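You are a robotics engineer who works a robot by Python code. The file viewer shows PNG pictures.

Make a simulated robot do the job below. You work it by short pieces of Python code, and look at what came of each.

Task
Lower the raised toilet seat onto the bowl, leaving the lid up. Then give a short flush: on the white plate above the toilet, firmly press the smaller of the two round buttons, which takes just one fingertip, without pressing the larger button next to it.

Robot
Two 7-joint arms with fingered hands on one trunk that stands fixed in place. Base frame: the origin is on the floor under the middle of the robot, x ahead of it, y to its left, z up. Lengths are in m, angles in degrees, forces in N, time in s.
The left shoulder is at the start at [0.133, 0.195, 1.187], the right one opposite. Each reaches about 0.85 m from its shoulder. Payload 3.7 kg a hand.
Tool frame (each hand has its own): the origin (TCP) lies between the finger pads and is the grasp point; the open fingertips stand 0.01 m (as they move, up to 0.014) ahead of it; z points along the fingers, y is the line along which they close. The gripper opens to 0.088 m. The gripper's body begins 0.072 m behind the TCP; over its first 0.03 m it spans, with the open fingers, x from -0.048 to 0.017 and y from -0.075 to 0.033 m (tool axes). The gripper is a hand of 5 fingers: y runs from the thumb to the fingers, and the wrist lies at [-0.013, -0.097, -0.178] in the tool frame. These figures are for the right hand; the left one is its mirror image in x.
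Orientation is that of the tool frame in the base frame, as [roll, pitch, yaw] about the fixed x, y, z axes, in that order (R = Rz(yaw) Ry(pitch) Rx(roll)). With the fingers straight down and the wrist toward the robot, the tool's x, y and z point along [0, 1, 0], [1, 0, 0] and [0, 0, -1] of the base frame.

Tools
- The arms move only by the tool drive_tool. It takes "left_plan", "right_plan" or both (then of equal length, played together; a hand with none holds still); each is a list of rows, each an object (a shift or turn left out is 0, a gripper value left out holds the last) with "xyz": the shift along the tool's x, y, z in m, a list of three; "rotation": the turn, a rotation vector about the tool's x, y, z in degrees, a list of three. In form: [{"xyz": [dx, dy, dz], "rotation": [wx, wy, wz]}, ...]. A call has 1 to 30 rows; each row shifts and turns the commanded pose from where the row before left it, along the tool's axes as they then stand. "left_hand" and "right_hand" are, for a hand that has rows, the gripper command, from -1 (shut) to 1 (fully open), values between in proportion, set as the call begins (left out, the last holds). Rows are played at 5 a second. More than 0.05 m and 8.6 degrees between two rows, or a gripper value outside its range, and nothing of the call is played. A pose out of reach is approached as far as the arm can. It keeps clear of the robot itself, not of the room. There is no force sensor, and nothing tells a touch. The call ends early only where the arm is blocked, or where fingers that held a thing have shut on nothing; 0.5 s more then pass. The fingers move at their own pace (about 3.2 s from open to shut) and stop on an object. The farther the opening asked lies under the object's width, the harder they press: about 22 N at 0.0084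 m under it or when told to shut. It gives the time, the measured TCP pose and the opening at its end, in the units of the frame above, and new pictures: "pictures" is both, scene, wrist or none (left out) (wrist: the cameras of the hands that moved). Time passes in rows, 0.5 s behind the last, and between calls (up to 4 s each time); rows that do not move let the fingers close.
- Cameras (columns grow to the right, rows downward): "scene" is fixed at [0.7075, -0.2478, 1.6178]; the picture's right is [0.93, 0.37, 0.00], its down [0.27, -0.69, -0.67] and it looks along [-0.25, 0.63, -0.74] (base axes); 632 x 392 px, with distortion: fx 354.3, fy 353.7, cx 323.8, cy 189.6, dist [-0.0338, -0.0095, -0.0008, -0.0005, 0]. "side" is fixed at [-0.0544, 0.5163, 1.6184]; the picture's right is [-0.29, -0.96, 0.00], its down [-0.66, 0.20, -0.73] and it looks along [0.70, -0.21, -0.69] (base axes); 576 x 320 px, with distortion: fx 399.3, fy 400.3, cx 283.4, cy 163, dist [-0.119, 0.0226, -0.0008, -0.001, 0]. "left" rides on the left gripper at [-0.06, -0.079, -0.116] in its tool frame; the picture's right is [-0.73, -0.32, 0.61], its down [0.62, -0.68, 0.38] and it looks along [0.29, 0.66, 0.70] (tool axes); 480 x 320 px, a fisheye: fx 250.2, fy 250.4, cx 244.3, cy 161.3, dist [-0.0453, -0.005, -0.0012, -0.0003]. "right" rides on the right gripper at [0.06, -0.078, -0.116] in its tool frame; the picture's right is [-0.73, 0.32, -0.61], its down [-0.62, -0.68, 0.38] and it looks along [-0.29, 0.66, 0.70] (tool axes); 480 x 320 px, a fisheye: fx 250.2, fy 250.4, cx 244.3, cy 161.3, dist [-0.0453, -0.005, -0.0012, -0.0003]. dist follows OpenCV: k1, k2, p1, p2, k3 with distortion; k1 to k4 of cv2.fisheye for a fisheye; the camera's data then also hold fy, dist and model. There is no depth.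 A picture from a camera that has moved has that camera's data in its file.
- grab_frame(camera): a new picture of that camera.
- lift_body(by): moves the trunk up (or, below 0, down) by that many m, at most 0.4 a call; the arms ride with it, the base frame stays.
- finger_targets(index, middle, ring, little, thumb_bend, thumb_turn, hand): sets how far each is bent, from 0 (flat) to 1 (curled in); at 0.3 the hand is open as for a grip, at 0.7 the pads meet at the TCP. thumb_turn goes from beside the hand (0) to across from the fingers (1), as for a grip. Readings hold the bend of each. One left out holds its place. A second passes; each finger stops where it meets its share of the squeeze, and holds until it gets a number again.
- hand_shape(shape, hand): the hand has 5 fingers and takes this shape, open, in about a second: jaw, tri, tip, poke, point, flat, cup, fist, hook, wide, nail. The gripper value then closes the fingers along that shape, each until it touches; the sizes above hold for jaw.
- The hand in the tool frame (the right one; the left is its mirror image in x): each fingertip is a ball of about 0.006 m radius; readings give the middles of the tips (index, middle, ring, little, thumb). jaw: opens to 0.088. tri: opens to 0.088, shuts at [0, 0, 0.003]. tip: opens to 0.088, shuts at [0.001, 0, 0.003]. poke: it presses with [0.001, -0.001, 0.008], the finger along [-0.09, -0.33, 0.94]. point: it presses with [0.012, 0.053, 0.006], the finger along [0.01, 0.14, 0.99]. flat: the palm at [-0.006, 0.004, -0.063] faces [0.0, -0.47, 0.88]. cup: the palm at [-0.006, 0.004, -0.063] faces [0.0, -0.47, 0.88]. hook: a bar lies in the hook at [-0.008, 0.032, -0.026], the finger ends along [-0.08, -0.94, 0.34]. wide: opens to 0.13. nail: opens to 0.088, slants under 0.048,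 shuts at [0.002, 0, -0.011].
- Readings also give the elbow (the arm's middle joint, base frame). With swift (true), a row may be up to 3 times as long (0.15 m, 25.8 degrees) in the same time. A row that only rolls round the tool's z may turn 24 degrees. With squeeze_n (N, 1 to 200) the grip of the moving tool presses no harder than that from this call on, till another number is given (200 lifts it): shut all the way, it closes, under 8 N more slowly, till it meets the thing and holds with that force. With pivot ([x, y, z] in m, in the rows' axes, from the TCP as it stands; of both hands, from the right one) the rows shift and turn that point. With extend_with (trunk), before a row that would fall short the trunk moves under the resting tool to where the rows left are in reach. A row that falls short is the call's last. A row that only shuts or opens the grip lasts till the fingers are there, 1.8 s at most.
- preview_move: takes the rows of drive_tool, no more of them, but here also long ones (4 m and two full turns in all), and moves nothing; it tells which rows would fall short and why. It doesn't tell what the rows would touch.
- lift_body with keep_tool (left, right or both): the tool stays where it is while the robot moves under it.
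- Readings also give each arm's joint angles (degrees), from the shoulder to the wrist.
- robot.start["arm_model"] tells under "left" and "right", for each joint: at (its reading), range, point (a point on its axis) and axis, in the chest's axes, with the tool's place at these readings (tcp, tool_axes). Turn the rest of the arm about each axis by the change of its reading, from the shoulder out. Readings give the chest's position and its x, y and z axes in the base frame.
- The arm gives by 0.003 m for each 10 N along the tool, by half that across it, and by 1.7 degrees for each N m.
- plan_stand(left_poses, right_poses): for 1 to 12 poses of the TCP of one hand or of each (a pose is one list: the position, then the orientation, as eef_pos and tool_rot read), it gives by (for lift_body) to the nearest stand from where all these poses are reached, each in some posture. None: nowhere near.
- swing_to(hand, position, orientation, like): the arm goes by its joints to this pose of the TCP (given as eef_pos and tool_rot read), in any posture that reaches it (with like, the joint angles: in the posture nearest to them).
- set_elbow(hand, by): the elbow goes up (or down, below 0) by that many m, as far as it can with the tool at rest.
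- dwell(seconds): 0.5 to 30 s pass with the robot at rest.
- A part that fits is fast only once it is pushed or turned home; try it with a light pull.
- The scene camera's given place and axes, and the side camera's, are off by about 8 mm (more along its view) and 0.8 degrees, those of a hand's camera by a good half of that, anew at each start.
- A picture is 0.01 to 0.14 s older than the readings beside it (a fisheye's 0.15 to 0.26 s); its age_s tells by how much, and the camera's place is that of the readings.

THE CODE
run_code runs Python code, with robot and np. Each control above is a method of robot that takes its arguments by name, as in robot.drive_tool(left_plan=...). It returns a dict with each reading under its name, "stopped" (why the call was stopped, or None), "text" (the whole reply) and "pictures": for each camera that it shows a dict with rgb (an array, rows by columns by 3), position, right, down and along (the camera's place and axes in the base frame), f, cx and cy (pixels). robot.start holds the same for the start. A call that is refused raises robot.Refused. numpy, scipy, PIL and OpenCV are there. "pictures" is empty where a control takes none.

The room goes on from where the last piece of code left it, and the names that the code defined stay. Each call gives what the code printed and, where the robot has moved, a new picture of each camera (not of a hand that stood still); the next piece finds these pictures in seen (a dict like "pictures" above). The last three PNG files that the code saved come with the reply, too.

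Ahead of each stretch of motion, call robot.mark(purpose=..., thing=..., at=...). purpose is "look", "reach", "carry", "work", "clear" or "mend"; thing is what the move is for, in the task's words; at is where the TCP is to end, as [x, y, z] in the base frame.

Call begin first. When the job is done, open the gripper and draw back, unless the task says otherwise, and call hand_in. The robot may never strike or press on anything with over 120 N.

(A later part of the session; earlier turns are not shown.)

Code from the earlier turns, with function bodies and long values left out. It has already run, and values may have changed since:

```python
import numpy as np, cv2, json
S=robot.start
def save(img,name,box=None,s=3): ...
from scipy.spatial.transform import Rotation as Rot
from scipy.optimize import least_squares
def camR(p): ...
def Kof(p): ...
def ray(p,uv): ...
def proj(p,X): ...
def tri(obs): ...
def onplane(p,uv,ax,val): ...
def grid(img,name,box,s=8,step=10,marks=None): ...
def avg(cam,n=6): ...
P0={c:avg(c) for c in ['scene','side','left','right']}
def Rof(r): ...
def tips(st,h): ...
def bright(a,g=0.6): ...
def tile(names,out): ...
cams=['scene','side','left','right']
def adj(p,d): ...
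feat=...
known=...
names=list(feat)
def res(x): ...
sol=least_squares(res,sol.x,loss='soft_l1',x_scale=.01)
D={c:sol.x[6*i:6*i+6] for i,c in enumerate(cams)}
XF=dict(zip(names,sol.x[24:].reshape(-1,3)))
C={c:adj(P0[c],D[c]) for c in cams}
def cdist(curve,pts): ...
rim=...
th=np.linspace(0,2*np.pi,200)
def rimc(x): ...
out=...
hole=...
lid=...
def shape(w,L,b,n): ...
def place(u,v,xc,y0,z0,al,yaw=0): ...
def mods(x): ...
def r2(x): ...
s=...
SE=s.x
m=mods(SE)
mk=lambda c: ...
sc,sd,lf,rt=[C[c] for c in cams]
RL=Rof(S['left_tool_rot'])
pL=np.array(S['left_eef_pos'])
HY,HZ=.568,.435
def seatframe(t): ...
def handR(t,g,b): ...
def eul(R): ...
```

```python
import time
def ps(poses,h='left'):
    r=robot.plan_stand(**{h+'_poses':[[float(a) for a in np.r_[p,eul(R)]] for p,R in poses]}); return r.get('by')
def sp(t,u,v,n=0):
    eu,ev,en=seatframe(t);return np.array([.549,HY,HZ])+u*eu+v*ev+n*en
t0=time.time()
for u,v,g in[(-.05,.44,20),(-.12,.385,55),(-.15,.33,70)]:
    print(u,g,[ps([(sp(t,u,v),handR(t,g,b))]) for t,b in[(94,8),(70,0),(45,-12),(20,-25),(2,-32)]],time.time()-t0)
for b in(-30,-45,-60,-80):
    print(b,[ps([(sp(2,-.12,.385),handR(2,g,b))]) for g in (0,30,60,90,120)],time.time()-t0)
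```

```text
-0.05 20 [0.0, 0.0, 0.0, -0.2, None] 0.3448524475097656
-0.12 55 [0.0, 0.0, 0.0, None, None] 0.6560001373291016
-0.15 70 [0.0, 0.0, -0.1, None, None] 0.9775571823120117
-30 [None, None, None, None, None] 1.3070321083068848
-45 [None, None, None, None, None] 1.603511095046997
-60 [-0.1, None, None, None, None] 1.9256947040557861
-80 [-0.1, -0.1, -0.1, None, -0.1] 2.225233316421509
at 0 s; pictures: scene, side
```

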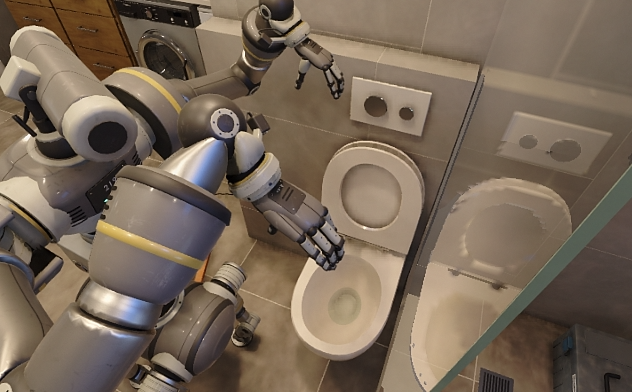

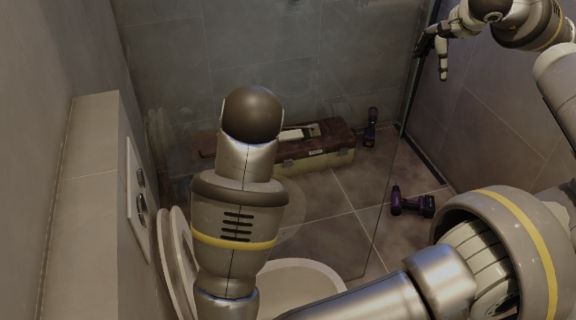

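```python
def rows_for(p0,R0,poses):
    rows=[];p,R=np.array(p0),R0
    for q,Q in poses:
        rows.append({'xyz':[float(a) for a in R.T@(np.array(q)-p)],'rotation':[float(a) for a in Rot.from_matrix(R.T@Q).as_rotvec(degrees=True)]});p,R=np.array(q),Q
    return rows
for u,v,g in[(-.05,.44,20),(-.12,.385,55)]:
    poses=[(sp(t,u,v),handR(t,g,b)) for t,b in[(94,8),(70,0),(45,-12),(30,-20),(20,-25),(2,-32)]]
    r=robot.preview_move(left_plan=rows_for(pL,RL,poses));print(r['text']);print(r.keys())
for h in('left','right'):
  for u,v in[(.06,.44),(0,.45),(-.06,.44),(-.12,.39),(-.17,.3)]:
    print(h,u,v)
    for b in(-15,-30,-45,-60):
        print('  ',b,[ps([(sp(2,u,v),handR(2,g,b))],h) for g in (-60,-40,-20,0,20,40,60,90,120,150)])
```

```text
left hand would fall short: row 5, 6 (row 5: the arm is stretched; short by 0.012 m and 1.0 degrees; the last pose is in reach with the trunk moved by -0.15 m; with extend_with the robot looks for a place from which the rows are in reach)
left fingertips at the last pose, as now bent (base frame): [[0.513, 0.153, 0.49], [0.501, 0.159, 0.49], [0.486, 0.161, 0.491], [0.469, 0.152, 0.498], [0.49, 0.102, 0.408]]
dict_keys(['stopped', 'text', 'left hand would fall short', 'left fingertips at the last pose, as now bent (base frame)', 'pictures'])
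left hand would fall short: row 3, 5, 6 (row 3: the arm would meet the robot's body; short by 0.152 m and 19.0 degrees; no clear posture reaches the last pose from here; with extend_with the robot looks for a place from which the rows are in reach)
left fingertips at the last pose, as now bent (base frame): [[0.455, 0.195, 0.488], [0.448, 0.208, 0.488], [0.438, 0.218, 0.489], [0.418, 0.22, 0.496], [0.408, 0.166, 0.406]]
dict_keys(['stopped', 'text', 'left hand would fall short', 'left fingertips at the last pose, as now bent (base frame)', 'pictures'])
left 0.06 0.44
   -15 [None, None, None, None, None, None, None, None, -0.2, None]
   -30 [None, None, None, None, None, None, None, None, -0.2, -0.2]
   -45 [None, None, None, None, -0.2, None, None, None, -0.2, -0.2]
   -60 [None, None, -0.2, -0.2, -0.2, None, -0.1, -0.1, -0.2, -0.2]
left 0 0.45
   -15 [None, None, None, None, None, None, None, None, None, None]
   -30 [None, None, None, None, -0.2, None, None, None, -0.2, -0.2]
   -45 [None, None, None, -0.2, None, None, None, None, -0.2, -0.2]
   -60 [None, -0.2, None, -0.2, -0.2, -0.1, None, None, -0.1, -0.2]
left -0.06 0.44
   -15 [None, None, None, None, None, None, None, None, None, -0.2]
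   -30 [None, None, None, None, None, None, None, None, None, -0.2]
   -45 [None, -0.2, -0.2, None, None, None, None, None, None, -0.2]
   -60 [-0.2, -0.2, None, -0.2, -0.1, None, None, None, None, -0.2]
left -0.12 0.39
   -15 [None, None, None, None, None, None, None, None, None, -0.2]
   -30 [None, None, None, None, None, None, None, None, None, -0.2]
   -45 [-0.2, -0.2, None, None, None, None, None, None, None, -0.2]
   -60 [-0.2, -0.2, -0.2, -0.1, None, None, None, None, None, -0.2]
left -0.17 0.3
   -15 [None, None, None, None, None, None, None, None, None, None]
   -30 [-0.2, -0.2, None, None, None, None, None, None, -0.2, -0.2]
   -45 [-0.2, -0.2, None, None, None, None, None, None, -0.2, -0.2]
   -60 [-0.2, -0.2, -0.1, None, None, None, None, None, -0.2, -0.2]
right 0.06 0.44
   -15 [None, None, None, None, None, None, None, None, None, None]
   -30 [None, None, None, None, -0.2, -0.2, -0.2, None, None, None]
   -45 [None, None, None, -0.2, -0.2, -0.2, -0.2, -0.2, None, None]
   -60 [None, None, -0.2, -0.2, -0.2, -0.2, -0.2, -0.2, -0.2, None]
right 0 0.45
   -15 [None, None, None, None, None, -0.2, None, None, None, None]
   -30 [None, None, None, -0.2, -0.2, -0.2, None, None, None, None]
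   -45 [None, None, -0.2, -0.2, -0.2, -0.2, None, None, None, None]
   -60 [None, -0.2, -0.2, -0.2, -0.2, -0.2, -0.1, None, -0.2, None]
right -0.06 0.44
   -15 [None, None, None, None, -0.2, None, None, None, None, None]
   -30 [None, None, -0.2, -0.2, -0.2, -0.2, None, None, None, None]
   -45 [None, -0.2, -0.2, -0.2, -0.2, None, None, None, None, None]
   -60 [-0.2, -0.2, -0.2, -0.2, -0.2, -0.1, None, None, None, None]
right -0.12 0.39
   -15 [None, None, None, None, -0.2, None, None, None, None, None]
   -30 [None, None, -0.2, -0.2, -0.2, None, None, None, None, None]
   -45 [None, -0.2, -0.2, -0.2, None, None, None, None, None, None]
   -60 [-0.2, -0.2, -0.2, -0.2, -0.2, None, None, None, None, None]
right -0.17 0.3
   -15 [None, None, None, None, None, None, None, None, None, None]
   -30 [None, None, None, -0.2, None, None, None, None, None, None]
   -45 [None, None, -0.2, -0.2, None, None, None, None, None, None]
   -60 [None, -0.2, -0.2, -0.2, None, None, None, None, None, None]
at 0 s; pictures: scene, side
```

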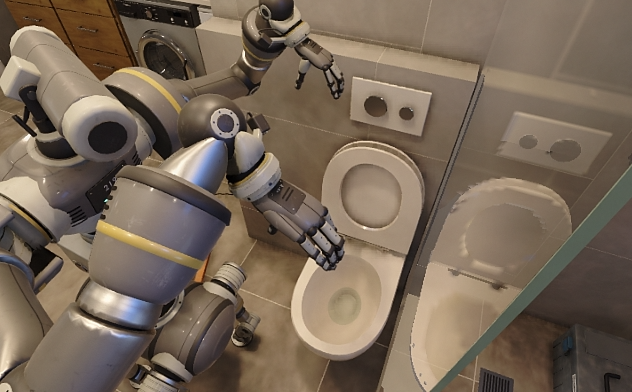

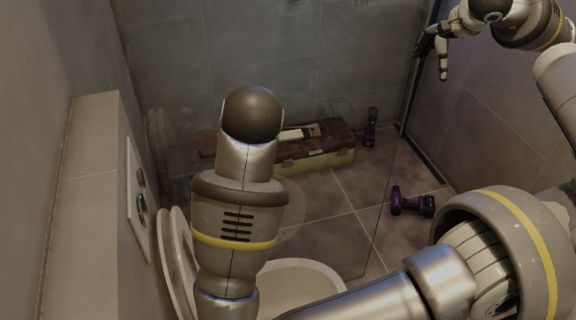

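```python
grid(bright(sc['rgb'],.75),'a.png',(0,0,360,392),3,step=20)
grid(bright(rt['rgb'],.7),'b.png',(0,230,140,320),6)
for x in(0.1,.15,.2): print(x,[onplane(sc,uv,0,x) for uv in[(234,268),(222,284),(200,310),(160,370)]])
print(tri([(sc,(245.5,278)),(lf,(474,249))]),tri([(sc,(235,293)),(lf,(480,246))]),tri([(sc,(245.5,277)),(lf,(456,264))]))
```

```text
0.1 [array([0.1   , 0.2955, 0.3562]), array([0.1   , 0.2116, 0.3685]), array([0.1   , 0.0809, 0.4037]), array([ 0.1   , -0.1401,  0.407 ])]
0.15 [array([0.15  , 0.2503, 0.461 ]), array([0.15  , 0.1734, 0.4723]), array([0.15  , 0.0535, 0.5045]), array([ 0.15  , -0.1492,  0.5076])]
0.2 [array([0.2   , 0.2051, 0.5658]), array([0.2   , 0.1351, 0.5761]), array([0.2   , 0.026 , 0.6054]), array([ 0.2   , -0.1583,  0.6081])]
(array([0.2374, 0.1852, 0.5608]), [array([-4.7, -0.6]), array([-3.6, -2.2])]) (array([0.2147, 0.1463, 0.5059]), [array([-3.2, -0.4]), array([-2.2, -1.3])]) (array([0.2152, 0.231 , 0.4706]), [array([0.8, 0. ]), array([0.6, 0.3])])
at 0 s; pictures: a.png, b.png
```

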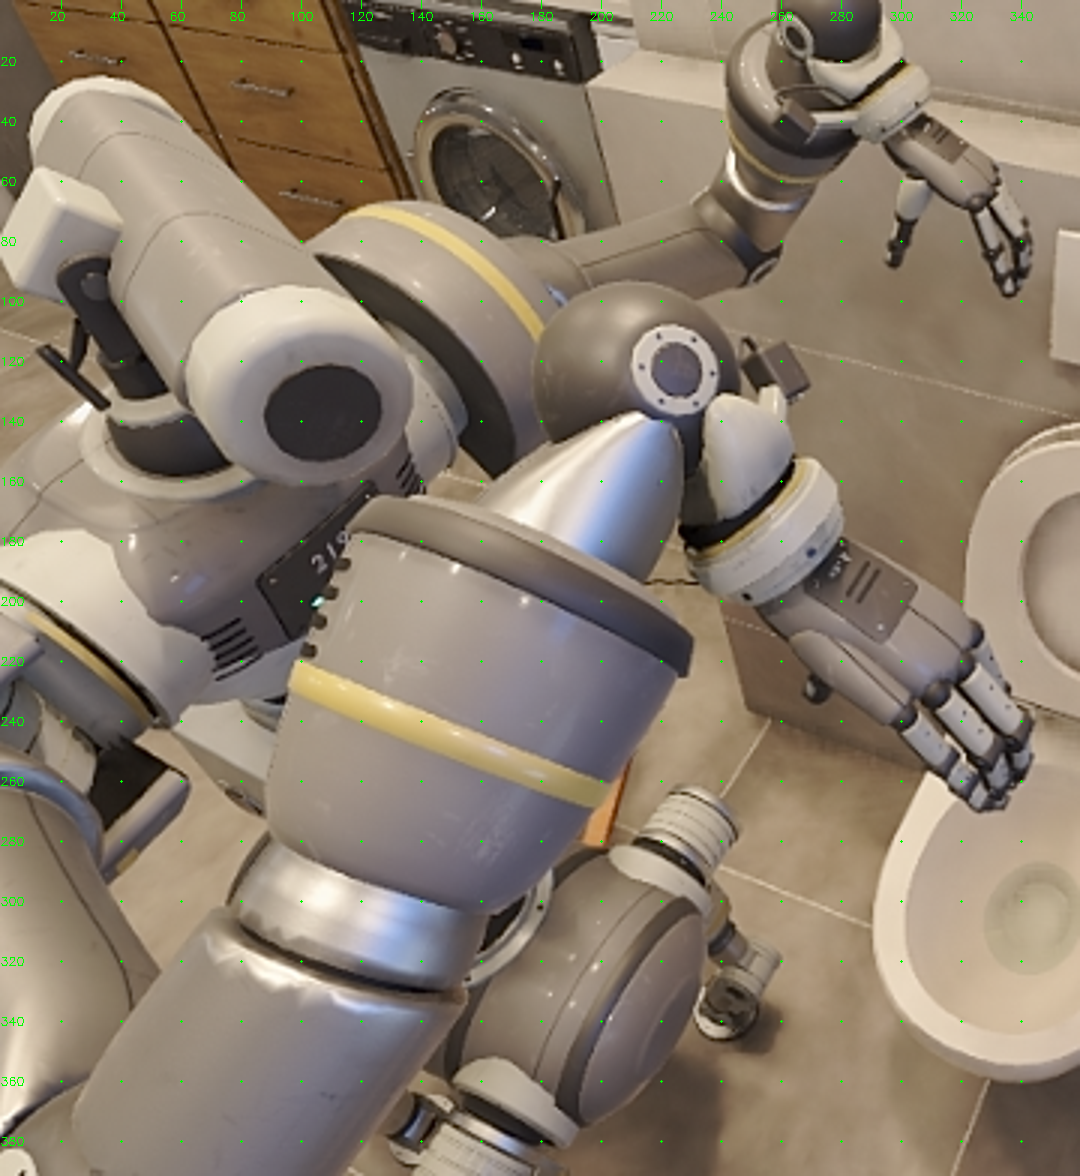

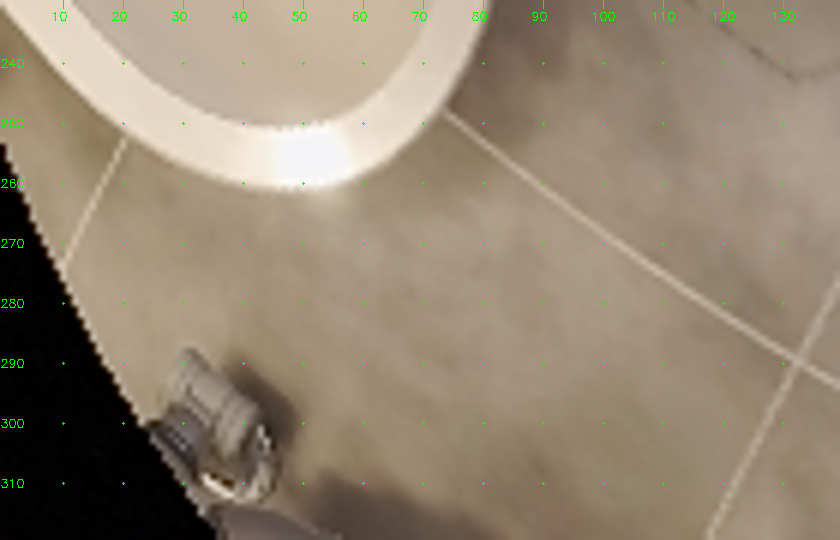

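```python
HY,HZ=.574,.431
WR=np.array([.013,-.097,-.178])
import re
def endpose(u,g,b,out=0,zt=.418):
    R=handR(0,g,b); ye=HY-(.463-.2188*(1-(1-abs(u/.182)**2.126)**(1/2.126)))
    th_=np.array([.549+u,ye+.02-out,zt]); return th_-R@np.array([0,-.0235,.002]),R
for u in(.04,0,-.04,-.08):
  print('u',u)
  for b in(-30,-38,-45,-52):
    line=''
    for g in(-30,-20,-10,0,10,20,30):
        e=[endpose(u,g,b),endpose(u,g,b,.035)]
        a=ps(e)
        t=robot.preview_move(left_plan=rows_for(pL,RL,[(sp(70,u,.44),handR(70,g,0)),e[1]]))['text']
        m_=re.search(r'moved by (-?[\d.]+)',t)
        line+=f"{g}:{a}/{m_.group(1) if m_ else None}  "
    print(b,line, e[1][0]+e[1][1]@WR)
```

```text
u 0.04
-30 -30:None/None  -20:None/None  -10:None/None  0:None/None  10:None/None  20:None/-0.2  30:None/-0.2   [ 0.4814 -0.0602  0.4443]
-38 -30:None/None  -20:None/None  -10:None/None  0:None/None  10:None/-0.2  20:None/-0.2  30:-0.2/-0.2   [ 0.4842 -0.0554  0.4709]
-45 -30:None/None  -20:None/None  -10:None/None  0:None/-0.2  10:None/-0.2  20:-0.2/-0.2  30:None/-0.2   [ 0.4881 -0.0486  0.4933]
-52 -30:None/None  -20:None/-0.2  -10:None/-0.2  0:-0.2/-0.2  10:-0.2/-0.2  20:-0.2/-0.2  30:None/-0.2   [ 0.4934 -0.0395  0.5146]
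u 0
-30 -30:None/None  -20:None/None  -10:None/None  0:None/None  10:None/None  20:None/-0.2  30:None/-0.2   [ 0.4414 -0.0643  0.4443]
-38 -30:None/None  -20:None/None  -10:None/None  0:None/None  10:None/-0.2  20:None/-0.2  30:None/-0.2   [ 0.4442 -0.0595  0.4709]
-45 -30:None/None  -20:None/None  -10:None/None  0:None/-0.2  10:-0.2/-0.2  20:None/-0.2  30:None/-0.15   [ 0.4481 -0.0527  0.4933]
-52 -30:None/-0.2  -20:None/-0.2  -10:-0.2/-0.2  0:-0.2/-0.2  10:-0.2/-0.2  20:None/-0.2  30:None/-0.15   [ 0.4534 -0.0436  0.5146]
u -0.04
-30 -30:None/None  -20:None/None  -10:None/None  0:None/None  10:None/None  20:None/None  30:None/None   [ 0.4014 -0.0602  0.4443]
-38 -30:None/None  -20:None/None  -10:None/None  0:None/None  10:None/-0.2  20:None/-0.15  30:None/-0.15   [ 0.4042 -0.0554  0.4709]
-45 -30:None/-0.2  -20:None/-0.2  -10:None/None  0:-0.2/-0.2  10:None/-0.15  20:None/-0.15  30:None/-0.15   [ 0.4081 -0.0486  0.4933]
-52 -30:-0.2/-0.2  -20:None/-0.2  -10:-0.2/-0.2  0:None/-0.2  10:None/-0.15  20:None/-0.15  30:None/-0.15   [ 0.4134 -0.0395  0.5146]
u -0.08
-30 -30:None/None  -20:None/None  -10:None/None  0:None/None  10:None/None  20:None/None  30:None/None   [ 0.3614 -0.0455  0.4443]
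-38 -30:None/None  -20:None/None  -10:None/None  0:None/None  10:None/-0.15  20:None/None  30:None/None   [ 0.3642 -0.0407  0.4709]
-45 -30:-0.2/-0.2  -20:-0.2/-0.2  -10:None/-0.15  0:None/-0.15  10:None/-0.15  20:None/None  30:None/None   [ 0.3681 -0.0339  0.4933]
-52 -30:-0.2/-0.2  -20:-0.2/-0.2  -10:None/-0.15  0:None/-0.15  10:None/-0.15  20:None/-0.1  30:None/None   [ 0.3734 -0.0248  0.5146]
at 0 s; pictures: scene, side
```

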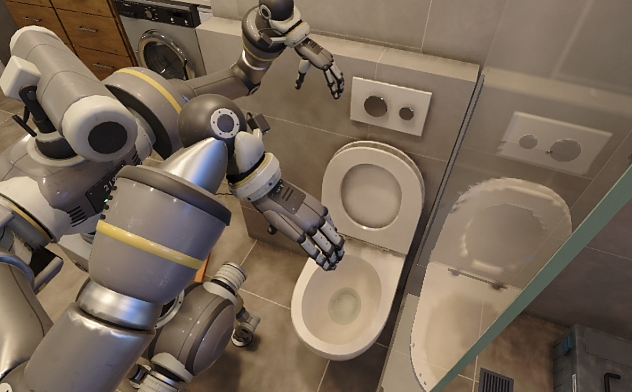

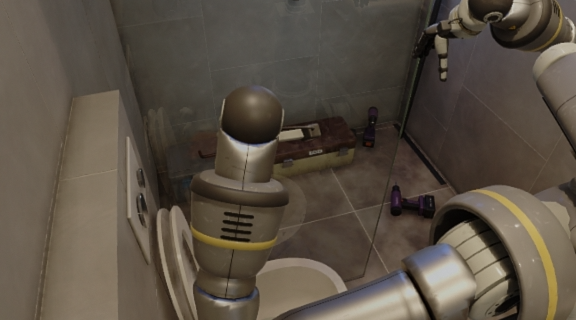

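```python
e=endpose(.04,20,-45)
for t,b in[(94,10),(80,0),(65,-15),(50,-25),(35,-32),(20,-36),(10,-38)]:
    print(t,[ps([e,(sp(t,0,.44,-.012),handR(t,g,b))]) for g in(0,10,20,30)])
def lookR(z,yhint):
    z=np.array(z,float);z/=np.linalg.norm(z);y=np.array(yhint,float);y-=z*(y@z);y/=np.linalg.norm(y);return np.c_[np.cross(y,z),y,z]
for z,yh in[((0,1,0),(0,0,1)),((.3,1,0),(0,0,1)),((.3,1,0),(1,0,0)),((.3,1,.2),(1,0,1))]:
    print(z,yh,ps([e,(XF['small'],lookR(z,yh))]))
```

```text
94 [-0.2, -0.2, -0.2, -0.2]
80 [-0.2, -0.2, -0.2, None]
65 [-0.2, None, None, None]
50 [-0.2, None, None, None]
35 [-0.2, -0.2, -0.2, -0.2]
20 [-0.2, -0.2, -0.2, -0.2]
10 [-0.2, -0.2, -0.2, None]
(0, 1, 0) (0, 0, 1) -0.2
(0.3, 1, 0) (0, 0, 1) -0.2
code15:8: UserWarning: Gimbal lock detected. Setting third angle to zero since it is not possible to uniquely determine all angles.
  print(z,yh,ps([e,(XF['small'],lookR(z,yh))]))
(0.3, 1, 0) (1, 0, 0) -0.2
(0.3, 1, 0.2) (1, 0, 1) -0.2
at 0 s; pictures: scene, side
```

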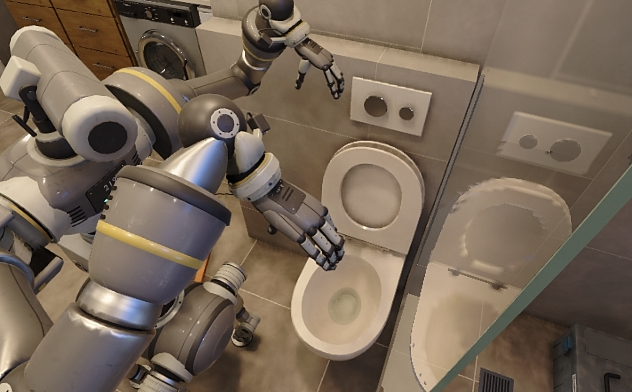

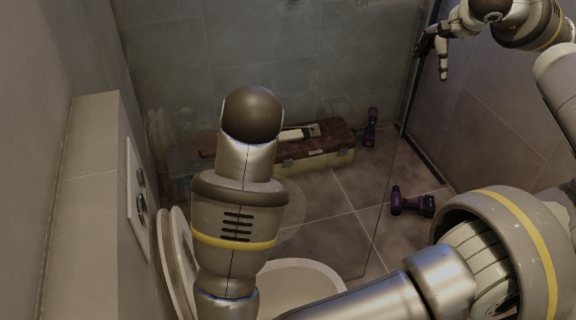

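```python
robot.mark(purpose='reach',thing='raised toilet seat',at=[0.414,0.431,0.966])
st=robot.lift_body(by=-0.2);print(st['text'])
```

```text
clock: 2.3
left_eef_pos: [0.4131, 0.4305, 1.0247]
left_tool_rot: [179.8, 0.0, 90.1]
left_opening: 0.0878
left_shape: jaw
left_bend: [0.3, 0.3, 0.3, 0.3, 0.3, 0.97]
left_fingertips: [[-0.0058, 0.0487, 0.0019], [0.0085, 0.0496, 0.0026], [0.0226, 0.0504, -0.0007], [0.0358, 0.0481, -0.0152], [-0.0003, -0.0502, 0.0007]]
left_joint angles: [12.3, 63.6, 96.2, 133.7, 101.3, -115.4, 19.3]
left_elbow: [0.1876, 0.5064, 0.9314]
right_eef_pos: [0.5933, 0.0045, 1.0315]
right_tool_rot: [-174.7, 0.3, 89.9]
right_opening: 0.0878
right_shape: jaw
right_bend: [0.3, 0.3, 0.3, 0.3, 0.3, 0.97]
right_fingertips: [[0.005, 0.0489, 0.0021], [-0.0094, 0.0497, 0.0031], [-0.0227, 0.0497, 0.0007], [-0.0359, 0.0481, -0.016], [-0.0003, -0.0496, 0.0011]]
right_joint angles: [142.6, 20.8, -63.8, 120.0, -100.3, 115.4, -88.1]
right_elbow: [0.5647, -0.2879, 1.0993]
right hand out of reach, approached as far as the arm can: row 1 (row 1: the arm would meet the robot's body; short by 0.057 m and 0.0 degrees)
trunk travel left (down, up): [-0.064, 0.351]
chest position: [0.2333, 0.0013, 1.0482]
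chest axes: [[0.7299, 0.0, -0.6835], [0.0, 1.0, 0.0], [0.6835, 0.0, 0.7299]]
the right hand was carried 0.02 m aside
at 2 s; pictures: scene, right, left, side
```

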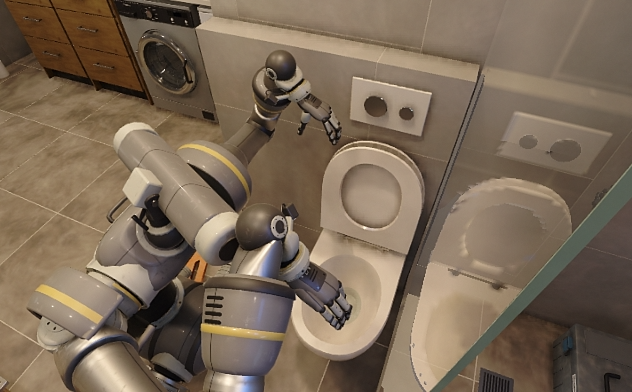

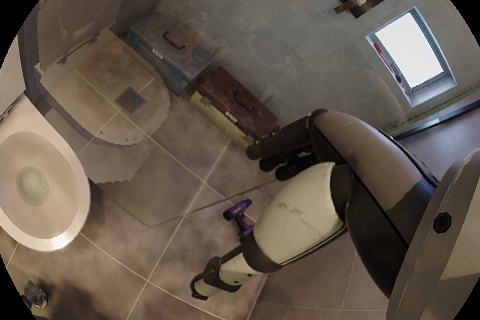

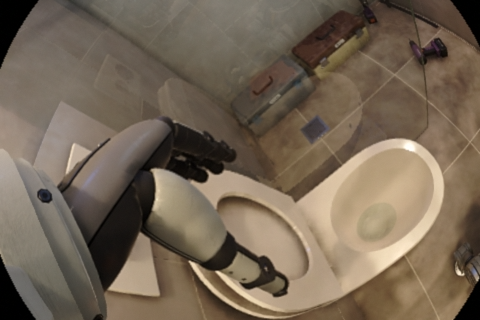

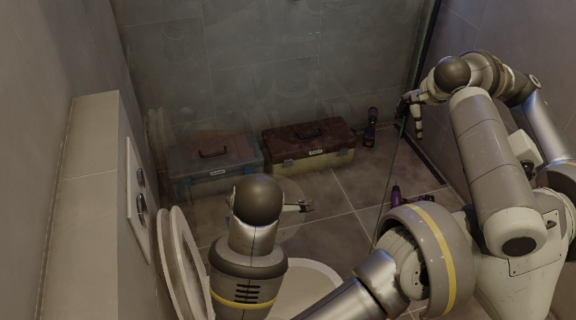

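```python
import warnings;warnings.filterwarnings('ignore')
AM=S['arm_model']
def chest(st): 
    R=np.array(st['chest axes']).T;u,s_,vt=np.linalg.svd(R);return np.array(st['chest position']),u@vt
def rod(a,t):
    K=np.array([[0,-a[2],a[1]],[a[2],0,-a[0]],[-a[1],a[0],0]]);return np.eye(3)+np.sin(t)*K+(1-np.cos(t))*K@K
def fk(h,q,ch):
    m=AM[h];R=ch[1].copy();t=ch[0].copy();pts=[];axs=[]
    for i in range(7):
        a=np.array(m['axis'][i]);a=a/np.linalg.norm(a);p=np.array(m['point'][i])
        pts.append(R@p+t);axs.append(R@a)
        Ri=rod(a,np.radians(q[i]-m['at'][i]));t=t+R@(p-Ri@p);R=R@Ri
    return R@np.array(m['tcp'])+t,R@np.array(m['tool_axes']).T,np.array(pts),np.array(axs)
CH=chest(st)
for h in('left','right'):
    p,R,pts,_=fk(h,st[h+'_joint angles'],CH);print(p,eul(R),pts[[1,3,5]])
def ik(h,p,R,q0,ch,elb=None,n=60,w=.3):
    q=np.array(q0,float);lim=np.array(AM[h]['range'])
    for it in range(n):
        pp,RR,pts,axs=fk(h,q,ch)
        e=np.r_[p-pp,.3*Rot.from_matrix(R@RR.T).as_rotvec()]
        J=np.r_[np.cross(axs,pp-pts).T,.3*axs.T]
        free=np.ones(7)
        for k in range(3):
            Jf=J*free;Ji=Jf.T@np.linalg.inv(Jf@Jf.T+1e-4*np.eye(6));dq=Ji@e
            if elb is not None and it<n-10:
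                Je=np.cross(axs,pts[3]-pts).T;Je[:,3:]=0
                dq+=(np.eye(7)-Ji@Jf)@(free*(Je.T@(elb-pts[3])))*w*10
            dq=np.degrees(dq);dq*=min(1,10/max(np.abs(dq).max(),1e-9))
            bad=((q+dq<lim[:,0])|(q+dq>lim[:,1]))&(free>0)
            if not bad.any():break
            free[bad]=0
        q=np.clip(q+dq,lim[:,0],lim[:,1])
        if elb is None and np.linalg.norm(e)<2e-4:break
    return q,np.linalg.norm(e),pts
print('right wall',onplane(sd,(450,187),2,0),onplane(lf,(443,42),2,0),onplane(lf,(478,66),2,0))
so_u,so_v=shape(.182,.444,.2188,2.126)
def seatpts(t,n=-.012): return np.array([sp(t,u,v+.019,n) for u,v in zip(so_u,so_v)])
def segd(P,a,b):
    d=b-a;t=np.clip((P-a)@d/(d@d),0,1);return np.linalg.norm(P-(a+t[:,None]*d),axis=1).min()
def interp(p0,R0,p1,R1,n):
    rv=Rot.from_matrix(R0.T@R1).as_rotvec();return [(p0+(p1-p0)*k/n,R0@Rot.from_rotvec(rv*k/n).as_matrix()) for k in range(1,n+1)]
def pose(st,h='left'): return np.array(st[h+'_eef_pos']),Rof(st[h+'_tool_rot'])
for u,g0,g1 in[(-.02,10,20),(-.04,25,20)]:
    q=np.array(st['left_joint angles'])
    path=[(t,sp(t,u,.44,-.012),handR(t,np.interp(t,[0,94],[g1,g0]),np.interp(t,[0,40,94],[-38,-30,10]))) for t in [94,85,75,65,55,45,35,25,15,8,3]]
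    for p,R in interp(*pose(st),*path[0][1:],10): q,e,pts=ik('left',p,R,q,CH)
    for t,p,R in path:
        q,e,pts=ik('left',p,R,q,CH);SP=seatpts(t)
        print(t,np.round(q),round(e,3),'el',pts[3],'wr',pts[5],'d',round(segd(SP,pts[3],pts[5]),3),round(segd(SP,pts[1],pts[3]),3))
    print(robot.preview_move(left_plan=rows_for(*pose(st),[x[1:] for x in path]))['text'])
```

```text
[0.4122 0.4322 1.0265] [179.7955  -0.0944  90.0843] [[0.2479 0.1963 1.0345]
 [0.183  0.5076 0.932 ]
 [0.3147 0.4443 1.2039]]
[0.5922 0.0062 1.0319] [-174.6895    0.2246   90.0588] [[ 0.2479 -0.1937  1.0345]
 [ 0.562  -0.2867  1.1004]
 [ 0.5122 -0.0057  1.2179]]
right wall [ 1.1441 -0.8378  0.    ] [ 1.1532 -0.843   0.    ] [ 0.8234 -0.8548  0.    ]
94 [   3.   68.   53.  120.   35. -105.   94.] 0.0 el [0.1958 0.5136 0.9439] wr [0.4892 0.4775 1.0329] d 0.18 0.256
85 [   4.   71.   47.  132.   35. -112.  106.] 0.0 el [0.2067 0.5176 0.9528] wr [0.484  0.4026 1.0246] d 0.171 0.243
75 [ -15.   85.   52.  142.   40. -114.  131.] 0.0 el [0.2509 0.5298 1.0149] wr [0.4783 0.3215 1.0027] d 0.171 0.261
65 [ -19.  109.   42.  142.   50. -114.  159.] 0.021 el [0.3688 0.5054 1.0728] wr [0.4974 0.2468 0.9639] d 0.164 0.271
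55 [ -33.  120.   48.  142.   50. -114.  169.] 0.034 el [0.4327 0.4735 1.0602] wr [0.4897 0.2003 0.9283] d 0.161 0.289
45 [ -48.  128.   56.  137.   45. -114.  169.] 0.066 el [0.4704 0.4446 1.0122] wr [0.4948 0.1664 0.8806] d 0.153 0.312
35 [ -60.  142.   58.  122.   43. -114.  169.] 0.091 el [0.5137 0.3827 0.9555] wr [0.5142 0.1137 0.8042] d 0.14 0.328
25 [ -60.  142.   53.  123.   39. -114.  169.] 0.136 el [0.5124 0.3838 0.9537] wr [0.4987 0.1241 0.7875] d 0.176 0.404
15 [ -60.  142.   48.  123.   36. -114.  169.] 0.201 el [0.511  0.385  0.9521] wr [0.4853 0.1373 0.7698] d 0.233 0.476
8 [ -60.  142.   45.  122.   33. -114.  169.] 0.249 el [0.5099 0.386  0.951 ] wr [0.477  0.1479 0.7574] d 0.276 0.519
3 [ -60.  142.   42.  122.   32. -114.  169.] 0.283 el [0.5092 0.3867 0.9503] wr [0.4716 0.1561 0.7486] d 0.307 0.54
left hand would fall short: row 4, 5, 6, 7, 8, 9, 10, 11 (row 4: joint 4, 6 at its end (1 is at the shoulder); short by 0.057 m and 3.0 degrees; another posture of the arm reaches the last pose; with extend_with the robot looks for a place from which the rows are in reach)
left fingertips at the last pose, as now bent (base frame): [[0.543, 0.163, 0.476], [0.53, 0.169, 0.476], [0.516, 0.172, 0.478], [0.499, 0.164, 0.487], [0.517, 0.103, 0.401]]
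94 [ 12.  51.  55. 128.  25. -99.  89.] 0.0 el [0.1644 0.4696 0.8615] wr [0.4307 0.4764 1.0174] d 0.184 0.263
85 [  11.   51.   49.  140.   21. -106.   96.] 0.0 el [0.1636 0.4691 0.861 ] wr [0.4262 0.4039 1.0095] d 0.177 0.246
75 [  16.   65.   29.  140.   22. -111.  112.] 0.049 el [0.2126 0.503  0.9067] wr [0.4693 0.3528 0.9894] d 0.141 0.223
65 [ 155.   73. -137.  140.   38. -111.  161.] 0.071 el [0.3655 0.5082 1.0577] wr [0.4976 0.2566 0.9371] d 0.139 0.264
55 [ 145.   59. -136.  140.   41. -111.  171.] 0.07 el [0.4364 0.4716 1.0521] wr [0.4881 0.2071 0.9016] d 0.137 0.284
45 [ 134.   57. -133.  144.   33. -111.  171.] 0.078 el [0.4476 0.4637 1.0188] wr [0.4533 0.1886 0.8788] d 0.151 0.322
35 [ 121.   42. -128.  129.   36. -111.  171.] 0.106 el [0.5019 0.4015 0.9637] wr [0.4816 0.1363 0.807 ] d 0.137 0.34
25 [ 113.   18. -131.  102.   47. -111.  171.] 0.118 el [0.5452 0.2771 0.9052] wr [0.5121 0.0475 0.7016] d 0.133 0.316
15 [  96.  -12. -147.   57.   64. -111.  171.] 0.089 el [0.4893 0.1086 0.8208] wr [ 0.4934 -0.0614  0.5632] d 0.172 0.284
8 [  80.  -14. -147.   37.   51. -111.  171.] 0.045 el [0.421  0.1003 0.7654] wr [ 0.4538 -0.0488  0.4971] d 0.163 0.29
3 [  76.  -14. -146.   34.   47. -115.  170.] 0.0 el [0.3987 0.0977 0.7532] wr [ 0.4283 -0.0476  0.4825] d 0.179 0.319
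left hand would fall short: row 3, 4, 5, 6, 7, 8, 9, 10, 11 (row 3: joint 4 at its end (1 is at the shoulder); short by 0.055 m and 3.0 degrees; another posture of the arm reaches the last pose; with extend_with the robot looks for a place from which the rows are in reach)
left fingertips at the last pose, as now bent (base frame): [[0.523, 0.163, 0.476], [0.51, 0.169, 0.476], [0.497, 0.172, 0.478], [0.48, 0.164, 0.487], [0.497, 0.104, 0.402]]
at 2 s; pictures: scene, side
```

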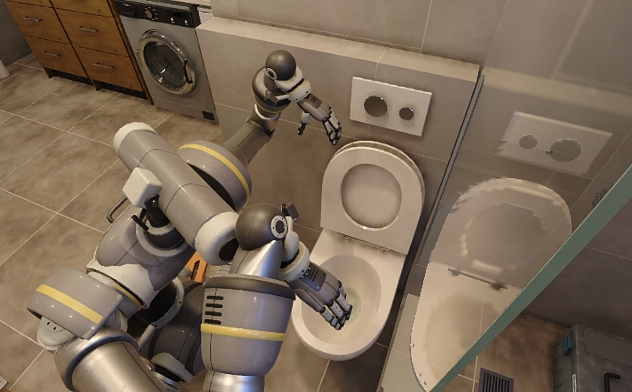

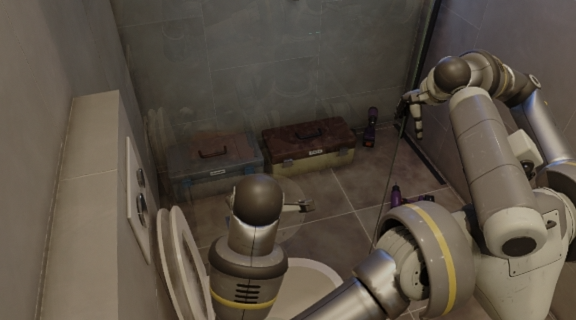

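```python
def handR3(t,g,tau):
    eu,ev,en=seatframe(t);g,b=np.radians([g,tau]);z0=-(np.cos(g)*ev-np.sin(g)*eu)
    z=np.cos(b)*z0+np.sin(b)*en;y=-np.cos(b)*en+np.sin(b)*z0;return np.c_[np.cross(y,z),y,z]
def vedge(u): return .463-.2188*(1-(1-abs(u/.182)**2.126)**(1/2.126))
pR1,RR1=np.array([.47,-.42,.72]),Rof([180,0,80])
def sim(u,g0,g1,taus,verbose=True):
    q=np.array(st['left_joint angles'])
    path=[(t,sp(t,u,vedge(u)-.028,-.012),handR3(t,np.interp(t,[0,94],[g1,g0]),np.interp(t,[0,50,94],taus))) for t in [94,85,75,65,55,45,35,25,15,8,2]]
    for p,R in interp(*pose(st),*path[0][1:],10): q,e,pts=ik('left',p,R,q,CH)
    for t,p,R in path:
        q,e,pts=ik('left',p,R,q,CH);SP=seatpts(t)
        if verbose: print(t,np.round(q),round(e,3),'el',pts[3],'wr',pts[5],'d',round(segd(SP,pts[3],pts[5]),3),round(segd(SP,pts[1],pts[3]),3))
    print(u,g0,g1,taus,robot.preview_move(left_plan=rows_for(*pose(st),[x[1:] for x in path]),right_plan=rows_for(*pose(st,'right'),[(pR1,RR1)]*len(path)))['text'].split('\nleft fing')[0])
sim(-.06,25,15,[-25,0,40])
sim(0,10,10,[-25,0,40])
sim(-.12,45,25,[-25,0,40])
```

```text
94 [  3.  56.  68. 113.  78. -94. -97.] 0.0 el [0.1522 0.4883 0.9033] wr [0.4165 0.5646 1.0433] d 0.177 0.282
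85 [  2.  55.  65. 126.  77. -95. -89.] 0.0 el [0.1452 0.4833 0.8978] wr [0.4181 0.497  1.0413] d 0.175 0.273
75 [  1.  56.  59. 138.  74. -94. -79.] 0.0 el [0.1476 0.4855 0.9005] wr [0.4219 0.4231 1.0276] d 0.176 0.271
65 [  7.  64.  42. 138.  72. -91. -70.] 0.039 el [0.1911 0.5044 0.9184] wr [0.4622 0.3829 1.0023] d 0.167 0.265
55 [ 23.  81.   6. 143.  62. -79. -49.] 0.036 el [0.2584 0.5253 0.9773] wr [0.473  0.3041 0.9591] d 0.163 0.301
45 [ 60.  65. -42. 143.  44. -94. -40.] 0.028 el [0.3162 0.4882 0.887 ] wr [0.4723 0.2224 0.9044] d 0.162 0.28
35 [  59.   51.  -55.  141.   26. -104.  -37.] 0.0 el [0.3284 0.4395 0.82  ] wr [0.4483 0.1571 0.8538] d 0.177 0.258
25 [  59.   40.  -64.  127.   16. -105.  -38.] 0.0 el [0.3362 0.3897 0.7768] wr [0.4546 0.1047 0.7834] d 0.178 0.25
15 [  59.   31.  -69.  111.    9. -101.  -37.] 0.0 el [0.3396 0.3451 0.7498] wr [0.4609 0.0646 0.706 ] d 0.183 0.263
8 [ 59.  25. -72.  97.   7. -97. -37.] 0.0 el [0.3415 0.3135 0.736 ] wr [0.4652 0.0444 0.6489] d 0.186 0.279
2 [ 59.  20. -74.  84.   5. -92. -37.] 0.0 el [0.3437 0.284  0.7267] wr [0.4688 0.0325 0.5988] d 0.187 0.299
-0.06 25 15 [-25, 0, 40] left hand would fall short: row 4, 5, 6, 7, 8, 9, 10, 11 (row 4: joint 4 at its end (1 is at the shoulder); short by 0.027 m and 1.0 degrees; another posture of the arm reaches the last pose; with extend_with the robot looks for a place from which the rows are in reach)
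right hand would fall short: row 1, 2, 3, 4, 5, 6, 7, 8, 9, 10, 11 (row 1: the arm would meet the robot's body; short by 0.54 m and 11.0 degrees; another posture of the arm reaches the last pose; with extend_with the robot looks for a place from which the rows are in reach)
94 [ -2.  78.  59.  98.  85. -94. -91.] 0.0 el [0.2293 0.5274 0.9935] wr [0.5269 0.5661 1.0657] d 0.171 0.255
85 [ -2.  78.  57. 112.  84. -94. -79.] 0.0 el [0.2276 0.527  0.9917] wr [0.5263 0.4952 1.0628] d 0.168 0.249
75 [ -4.  82.  53. 124.  84. -90. -66.] 0.0 el [0.2416 0.529  1.0041] wr [0.5264 0.4178 1.0471] d 0.171 0.26
65 [ -7.  91.  47. 132.  81. -81. -51.] 0.0 el [0.2805 0.5288 1.035 ] wr [0.5274 0.3442 1.0188] d 0.175 0.283
55 [-15. 106.  42. 136.  75. -70. -34.] 0.0 el [0.3528 0.511  1.0746] wr [0.5292 0.2765 0.9787] d 0.177 0.316
45 [-27. 124.  42. 135.  66. -64. -15.] 0.0 el [0.446  0.4607 1.0841] wr [0.5312 0.2095 0.9263] d 0.179 0.351
35 [-39. 141.  44. 128.  60. -65.  -1.] 0.0 el [0.5193 0.3906 1.049 ] wr [0.5329 0.1454 0.862 ] d 0.181 0.386
25 [-62. 146.  60. 116.  53. -78.  -3.] 0.0 el [0.5241 0.3603 0.9425] wr [0.5348 0.0927 0.789 ] d 0.182 0.387
15 [-62. 146.  53. 112.  50. -69.  -4.] 0.065 el [0.5223 0.3619 0.94  ] wr [0.5342 0.1171 0.7523] d 0.213 0.462
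8 [-62. 146.  49. 109.  49. -64.  -4.] 0.109 el [0.521  0.363  0.9385] wr [0.5337 0.1355 0.7303] d 0.248 0.507
2 [-62. 146.  46. 106.  48. -59.  -4.] 0.146 el [0.5201 0.364  0.9374] wr [0.5332 0.1519 0.7136] d 0.281 0.533
0 10 10 [-25, 0, 40] left hand would fall short: row 9, 10, 11 (row 9: joint 1, 2 at its end (1 is at the shoulder); short by 0.058 m and 5.0 degrees; another posture of the arm reaches the last pose; with extend_with the robot looks for a place from which the rows are in reach)
right hand would fall short: row 1, 2, 3, 4, 5, 6, 7, 8, 9, 10, 11 (row 1: the arm would meet the robot's body; short by 0.54 m and 11.0 degrees; another posture of the arm reaches the last pose; with extend_with the robot looks for a place from which the rows are in reach)
94 [  10.   30.   76.  120.   77.  -88. -116.] 0.0 el [0.103  0.3876 0.802 ] wr [0.2976 0.5594 0.9691] d 0.183 0.34
85 [   7.   25.   73.  132.   76.  -89. -115.] 0.0 el [0.0866 0.3645 0.7951] wr [0.3    0.5033 0.9697] d 0.182 0.338
75 [   5.   21.   68.  143.   71.  -89. -114.] 0.0 el [0.0705 0.3395 0.7903] wr [0.3065 0.4408 0.9615] d 0.181 0.33
65 [   2.   21.   58.  143.   68.  -86. -117.] 0.04 el [0.0609 0.3396 0.7976] wr [0.3265 0.4234 0.9307] d 0.169 0.316
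55 [  -2.   25.   41.  143.   55.  -78. -113.] 0.066 el [0.0551 0.3525 0.8108] wr [0.3537 0.3818 0.8831] d 0.152 0.32
45 [  0.  30.  11. 143.  25. -74. -96.] 0.066 el [0.0768 0.3686 0.8051] wr [0.3748 0.2908 0.826 ] d 0.124 0.328
35 [  7.  28. -13. 143.  -3. -83. -85.] 0.026 el [0.0952 0.3471 0.7785] wr [0.3642 0.1973 0.8   ] d 0.157 0.333
25 [ 10.  22. -23. 135. -15. -86. -84.] 0.0 el [0.1001 0.3117 0.758 ] wr [0.3628 0.1496 0.7624] d 0.183 0.344
15 [ 15.  16. -29. 120. -24. -83. -81.] 0.0 el [0.117  0.2757 0.7376] wr [0.3737 0.1099 0.6939] d 0.184 0.35
8 [ 18.  12. -31. 107. -28. -80. -78.] 0.0 el [0.1332 0.2532 0.7259] wr [0.3811 0.0892 0.6428] d 0.185 0.357
2 [ 22.   9. -31.  96. -31. -78. -74.] 0.0 el [0.1513 0.235  0.7171] wr [0.3875 0.0764 0.5973] d 0.186 0.364
-0.12 45 25 [-25, 0, 40] left hand would fall short: row 4, 5, 6, 7, 8, 9, 10, 11 (row 4: joint 4 at its end (1 is at the shoulder); short by 0.06 m and 6.0 degrees; another posture of the arm reaches the last pose; with extend_with the robot looks for a place from which the rows are in reach)
right hand would fall short: row 1, 2, 3, 4, 5, 6, 7, 8, 9, 10, 11 (row 1: the arm would meet the robot's body; short by 0.54 m and 11.0 degrees; another posture of the arm reaches the last pose; with extend_with the robot looks for a place from which the rows are in reach)
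at 2 s; pictures: scene, side
```

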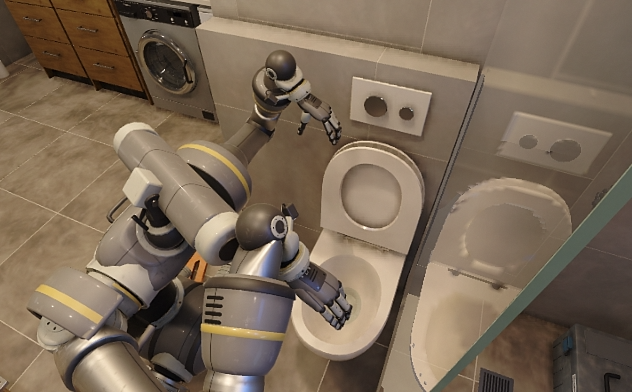

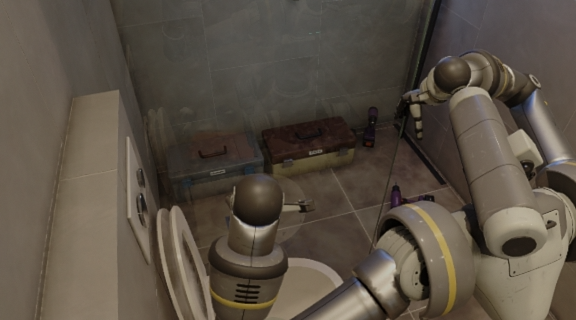

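```python
def mkpath(u,gs,taus,ts):
    return [(t,sp(t,u,vedge(u)-.028,-.012),handR3(t,np.interp(t,[0,50,94],gs),np.interp(t,[0,50,94],taus))) for t in ts]
LIM=np.array(AM['left']['range'])
def run(path,q,verbose=False):
    Q=[];E=0;dm=9
    for t,p,R in path:
        q,e,pts=ik('left',p,R,q,CH);Q.append(q);E=max(E,e);SP=seatpts(t);d=min(segd(SP,pts[3],pts[5]),segd(SP,pts[1],pts[3]));dm=min(dm,d)
        if verbose: print(round(t),np.round(q),round(e,3),'el',pts[3],'wr',pts[5],round(d,3))
    Q=np.array(Q);return Q,E,dm
for u,gs in[(0,[10,10,10]),(-.02,[10,5,20]),(-.04,[10,0,25]),(0,[15,10,25]),(-.06,[10,0,25])]:
    path=mkpath(u,gs,[-25,5,40],np.linspace(94,2,32))
    q=np.array(st['left_joint angles'])
    for p,R in interp(*pose(st),*path[0][1:],15): q,e,pts=ik('left',p,R,q,CH)
    for dz in(0,-.05,-.1,-.15):
        q1,e,pt=ik('left',*path[0][1:],q,CH,elb=pts[3]+[0,0,dz*1.3])
        Q,E,dm=run(path,q1)
        print(u,gs,'el',pt[3],'err',round(E,3),'margin',np.round(np.minimum(Q-LIM[:,0],LIM[:,1]-Q).min(0)),'step',np.abs(np.diff(Q,axis=0)).max().round(1),round(dm,3))
```

```text
0 [10, 10, 10] el [0.2293 0.5274 0.9937] err 0.144 margin [ 4.  0. 87.  7. 79. 21. 81.] step 8.9 0.168
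0 [10, 10, 10] el [0.2391 0.5225 0.9629] err 0.142 margin [ 2.  1. 85.  7. 85. 14. 80.] step 8.8 0.159
0 [10, 10, 10] el [0.2629 0.5085 0.9165] err 0.0 margin [103.  37.  77.   7.  93.   0.  77.] step 7.1 0.132
0 [10, 10, 10] el [0.2728 0.5022 0.9025] err 0.0 margin [104.  37.  78.   7.  94.   0.  76.] step 7.1 0.129
-0.02 [10, 5, 20] el [0.1892 0.5136 0.9481] err 0.165 margin [ 8.  3. 84.  6. 84. 21. 79.] step 8.7 0.17
-0.02 [10, 5, 20] el [0.2111 0.5029 0.907 ] err 0.144 margin [ 4.  0. 88.  6. 86. 11. 77.] step 14.4 0.158
-0.02 [10, 5, 20] el [0.235  0.4903 0.8763] err 0.0 margin [97. 39. 72.  6. 95.  0. 74.] step 8.7 0.138
-0.02 [10, 5, 20] el [0.2553 0.4791 0.8568] err 0.0 margin [100.  39.  72.   6.  97.   0.  71.] step 8.3 0.134
-0.04 [10, 0, 25] el [0.1652 0.4983 0.9179] err 0.139 margin [ 0.  2. 81.  4. 86. 19. 77.] step 8.8 0.172
-0.04 [10, 0, 25] el [0.1906 0.4868 0.8798] err 0.143 margin [ 4.  0. 87.  4. 85. 10. 74.] step 17.6 0.161
-0.04 [10, 0, 25] el [0.2143 0.4757 0.8544] err 0.0 margin [93. 41. 69.  4. 96.  0. 72.] step 10.1 0.145
-0.04 [10, 0, 25] el [0.2339 0.4663 0.8383] err 0.0 margin [94. 41. 69.  4. 96.  0. 69.] step 10.2 0.143
0 [15, 10, 25] el [0.1915 0.5137 0.9467] err 0.14 margin [ 0.  2. 83.  6. 84. 27. 80.] step 8.7 0.166
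0 [15, 10, 25] el [0.2132 0.5023 0.9051] err 0.144 margin [ 4.  0. 88.  6. 90. 17. 77.] step 14.3 0.154
0 [15, 10, 25] el [0.2369 0.4892 0.8742] err 0.0 margin [98. 38. 76.  6. 97.  0. 75.] step 9.0 0.136
0 [15, 10, 25] el [0.2569 0.4778 0.8548] err 0.0 margin [105.  38.  77.   6. 101.   0.  72.] step 7.6 0.119
-0.06 [10, 0, 25] el [0.1521 0.4883 0.9035] err 0.138 margin [ 1.  3. 79.  1. 86. 17. 75.] step 8.8 0.171
-0.06 [10, 0, 25] el [0.1785 0.4771 0.8673] err 0.0 margin [81. 43. 70.  1. 92.  0. 72.] step 22.7 0.158
-0.06 [10, 0, 25] el [0.2022 0.4668 0.8439] err 0.0 margin [90. 43. 70.  1. 96.  0. 70.] step 10.7 0.151
-0.06 [10, 0, 25] el [0.2215 0.4583 0.8289] err 0.0 margin [90. 43. 70.  1. 96.  0. 68.] step 10.6 0.151
at 2 s; pictures: none, as the robot has not moved
```

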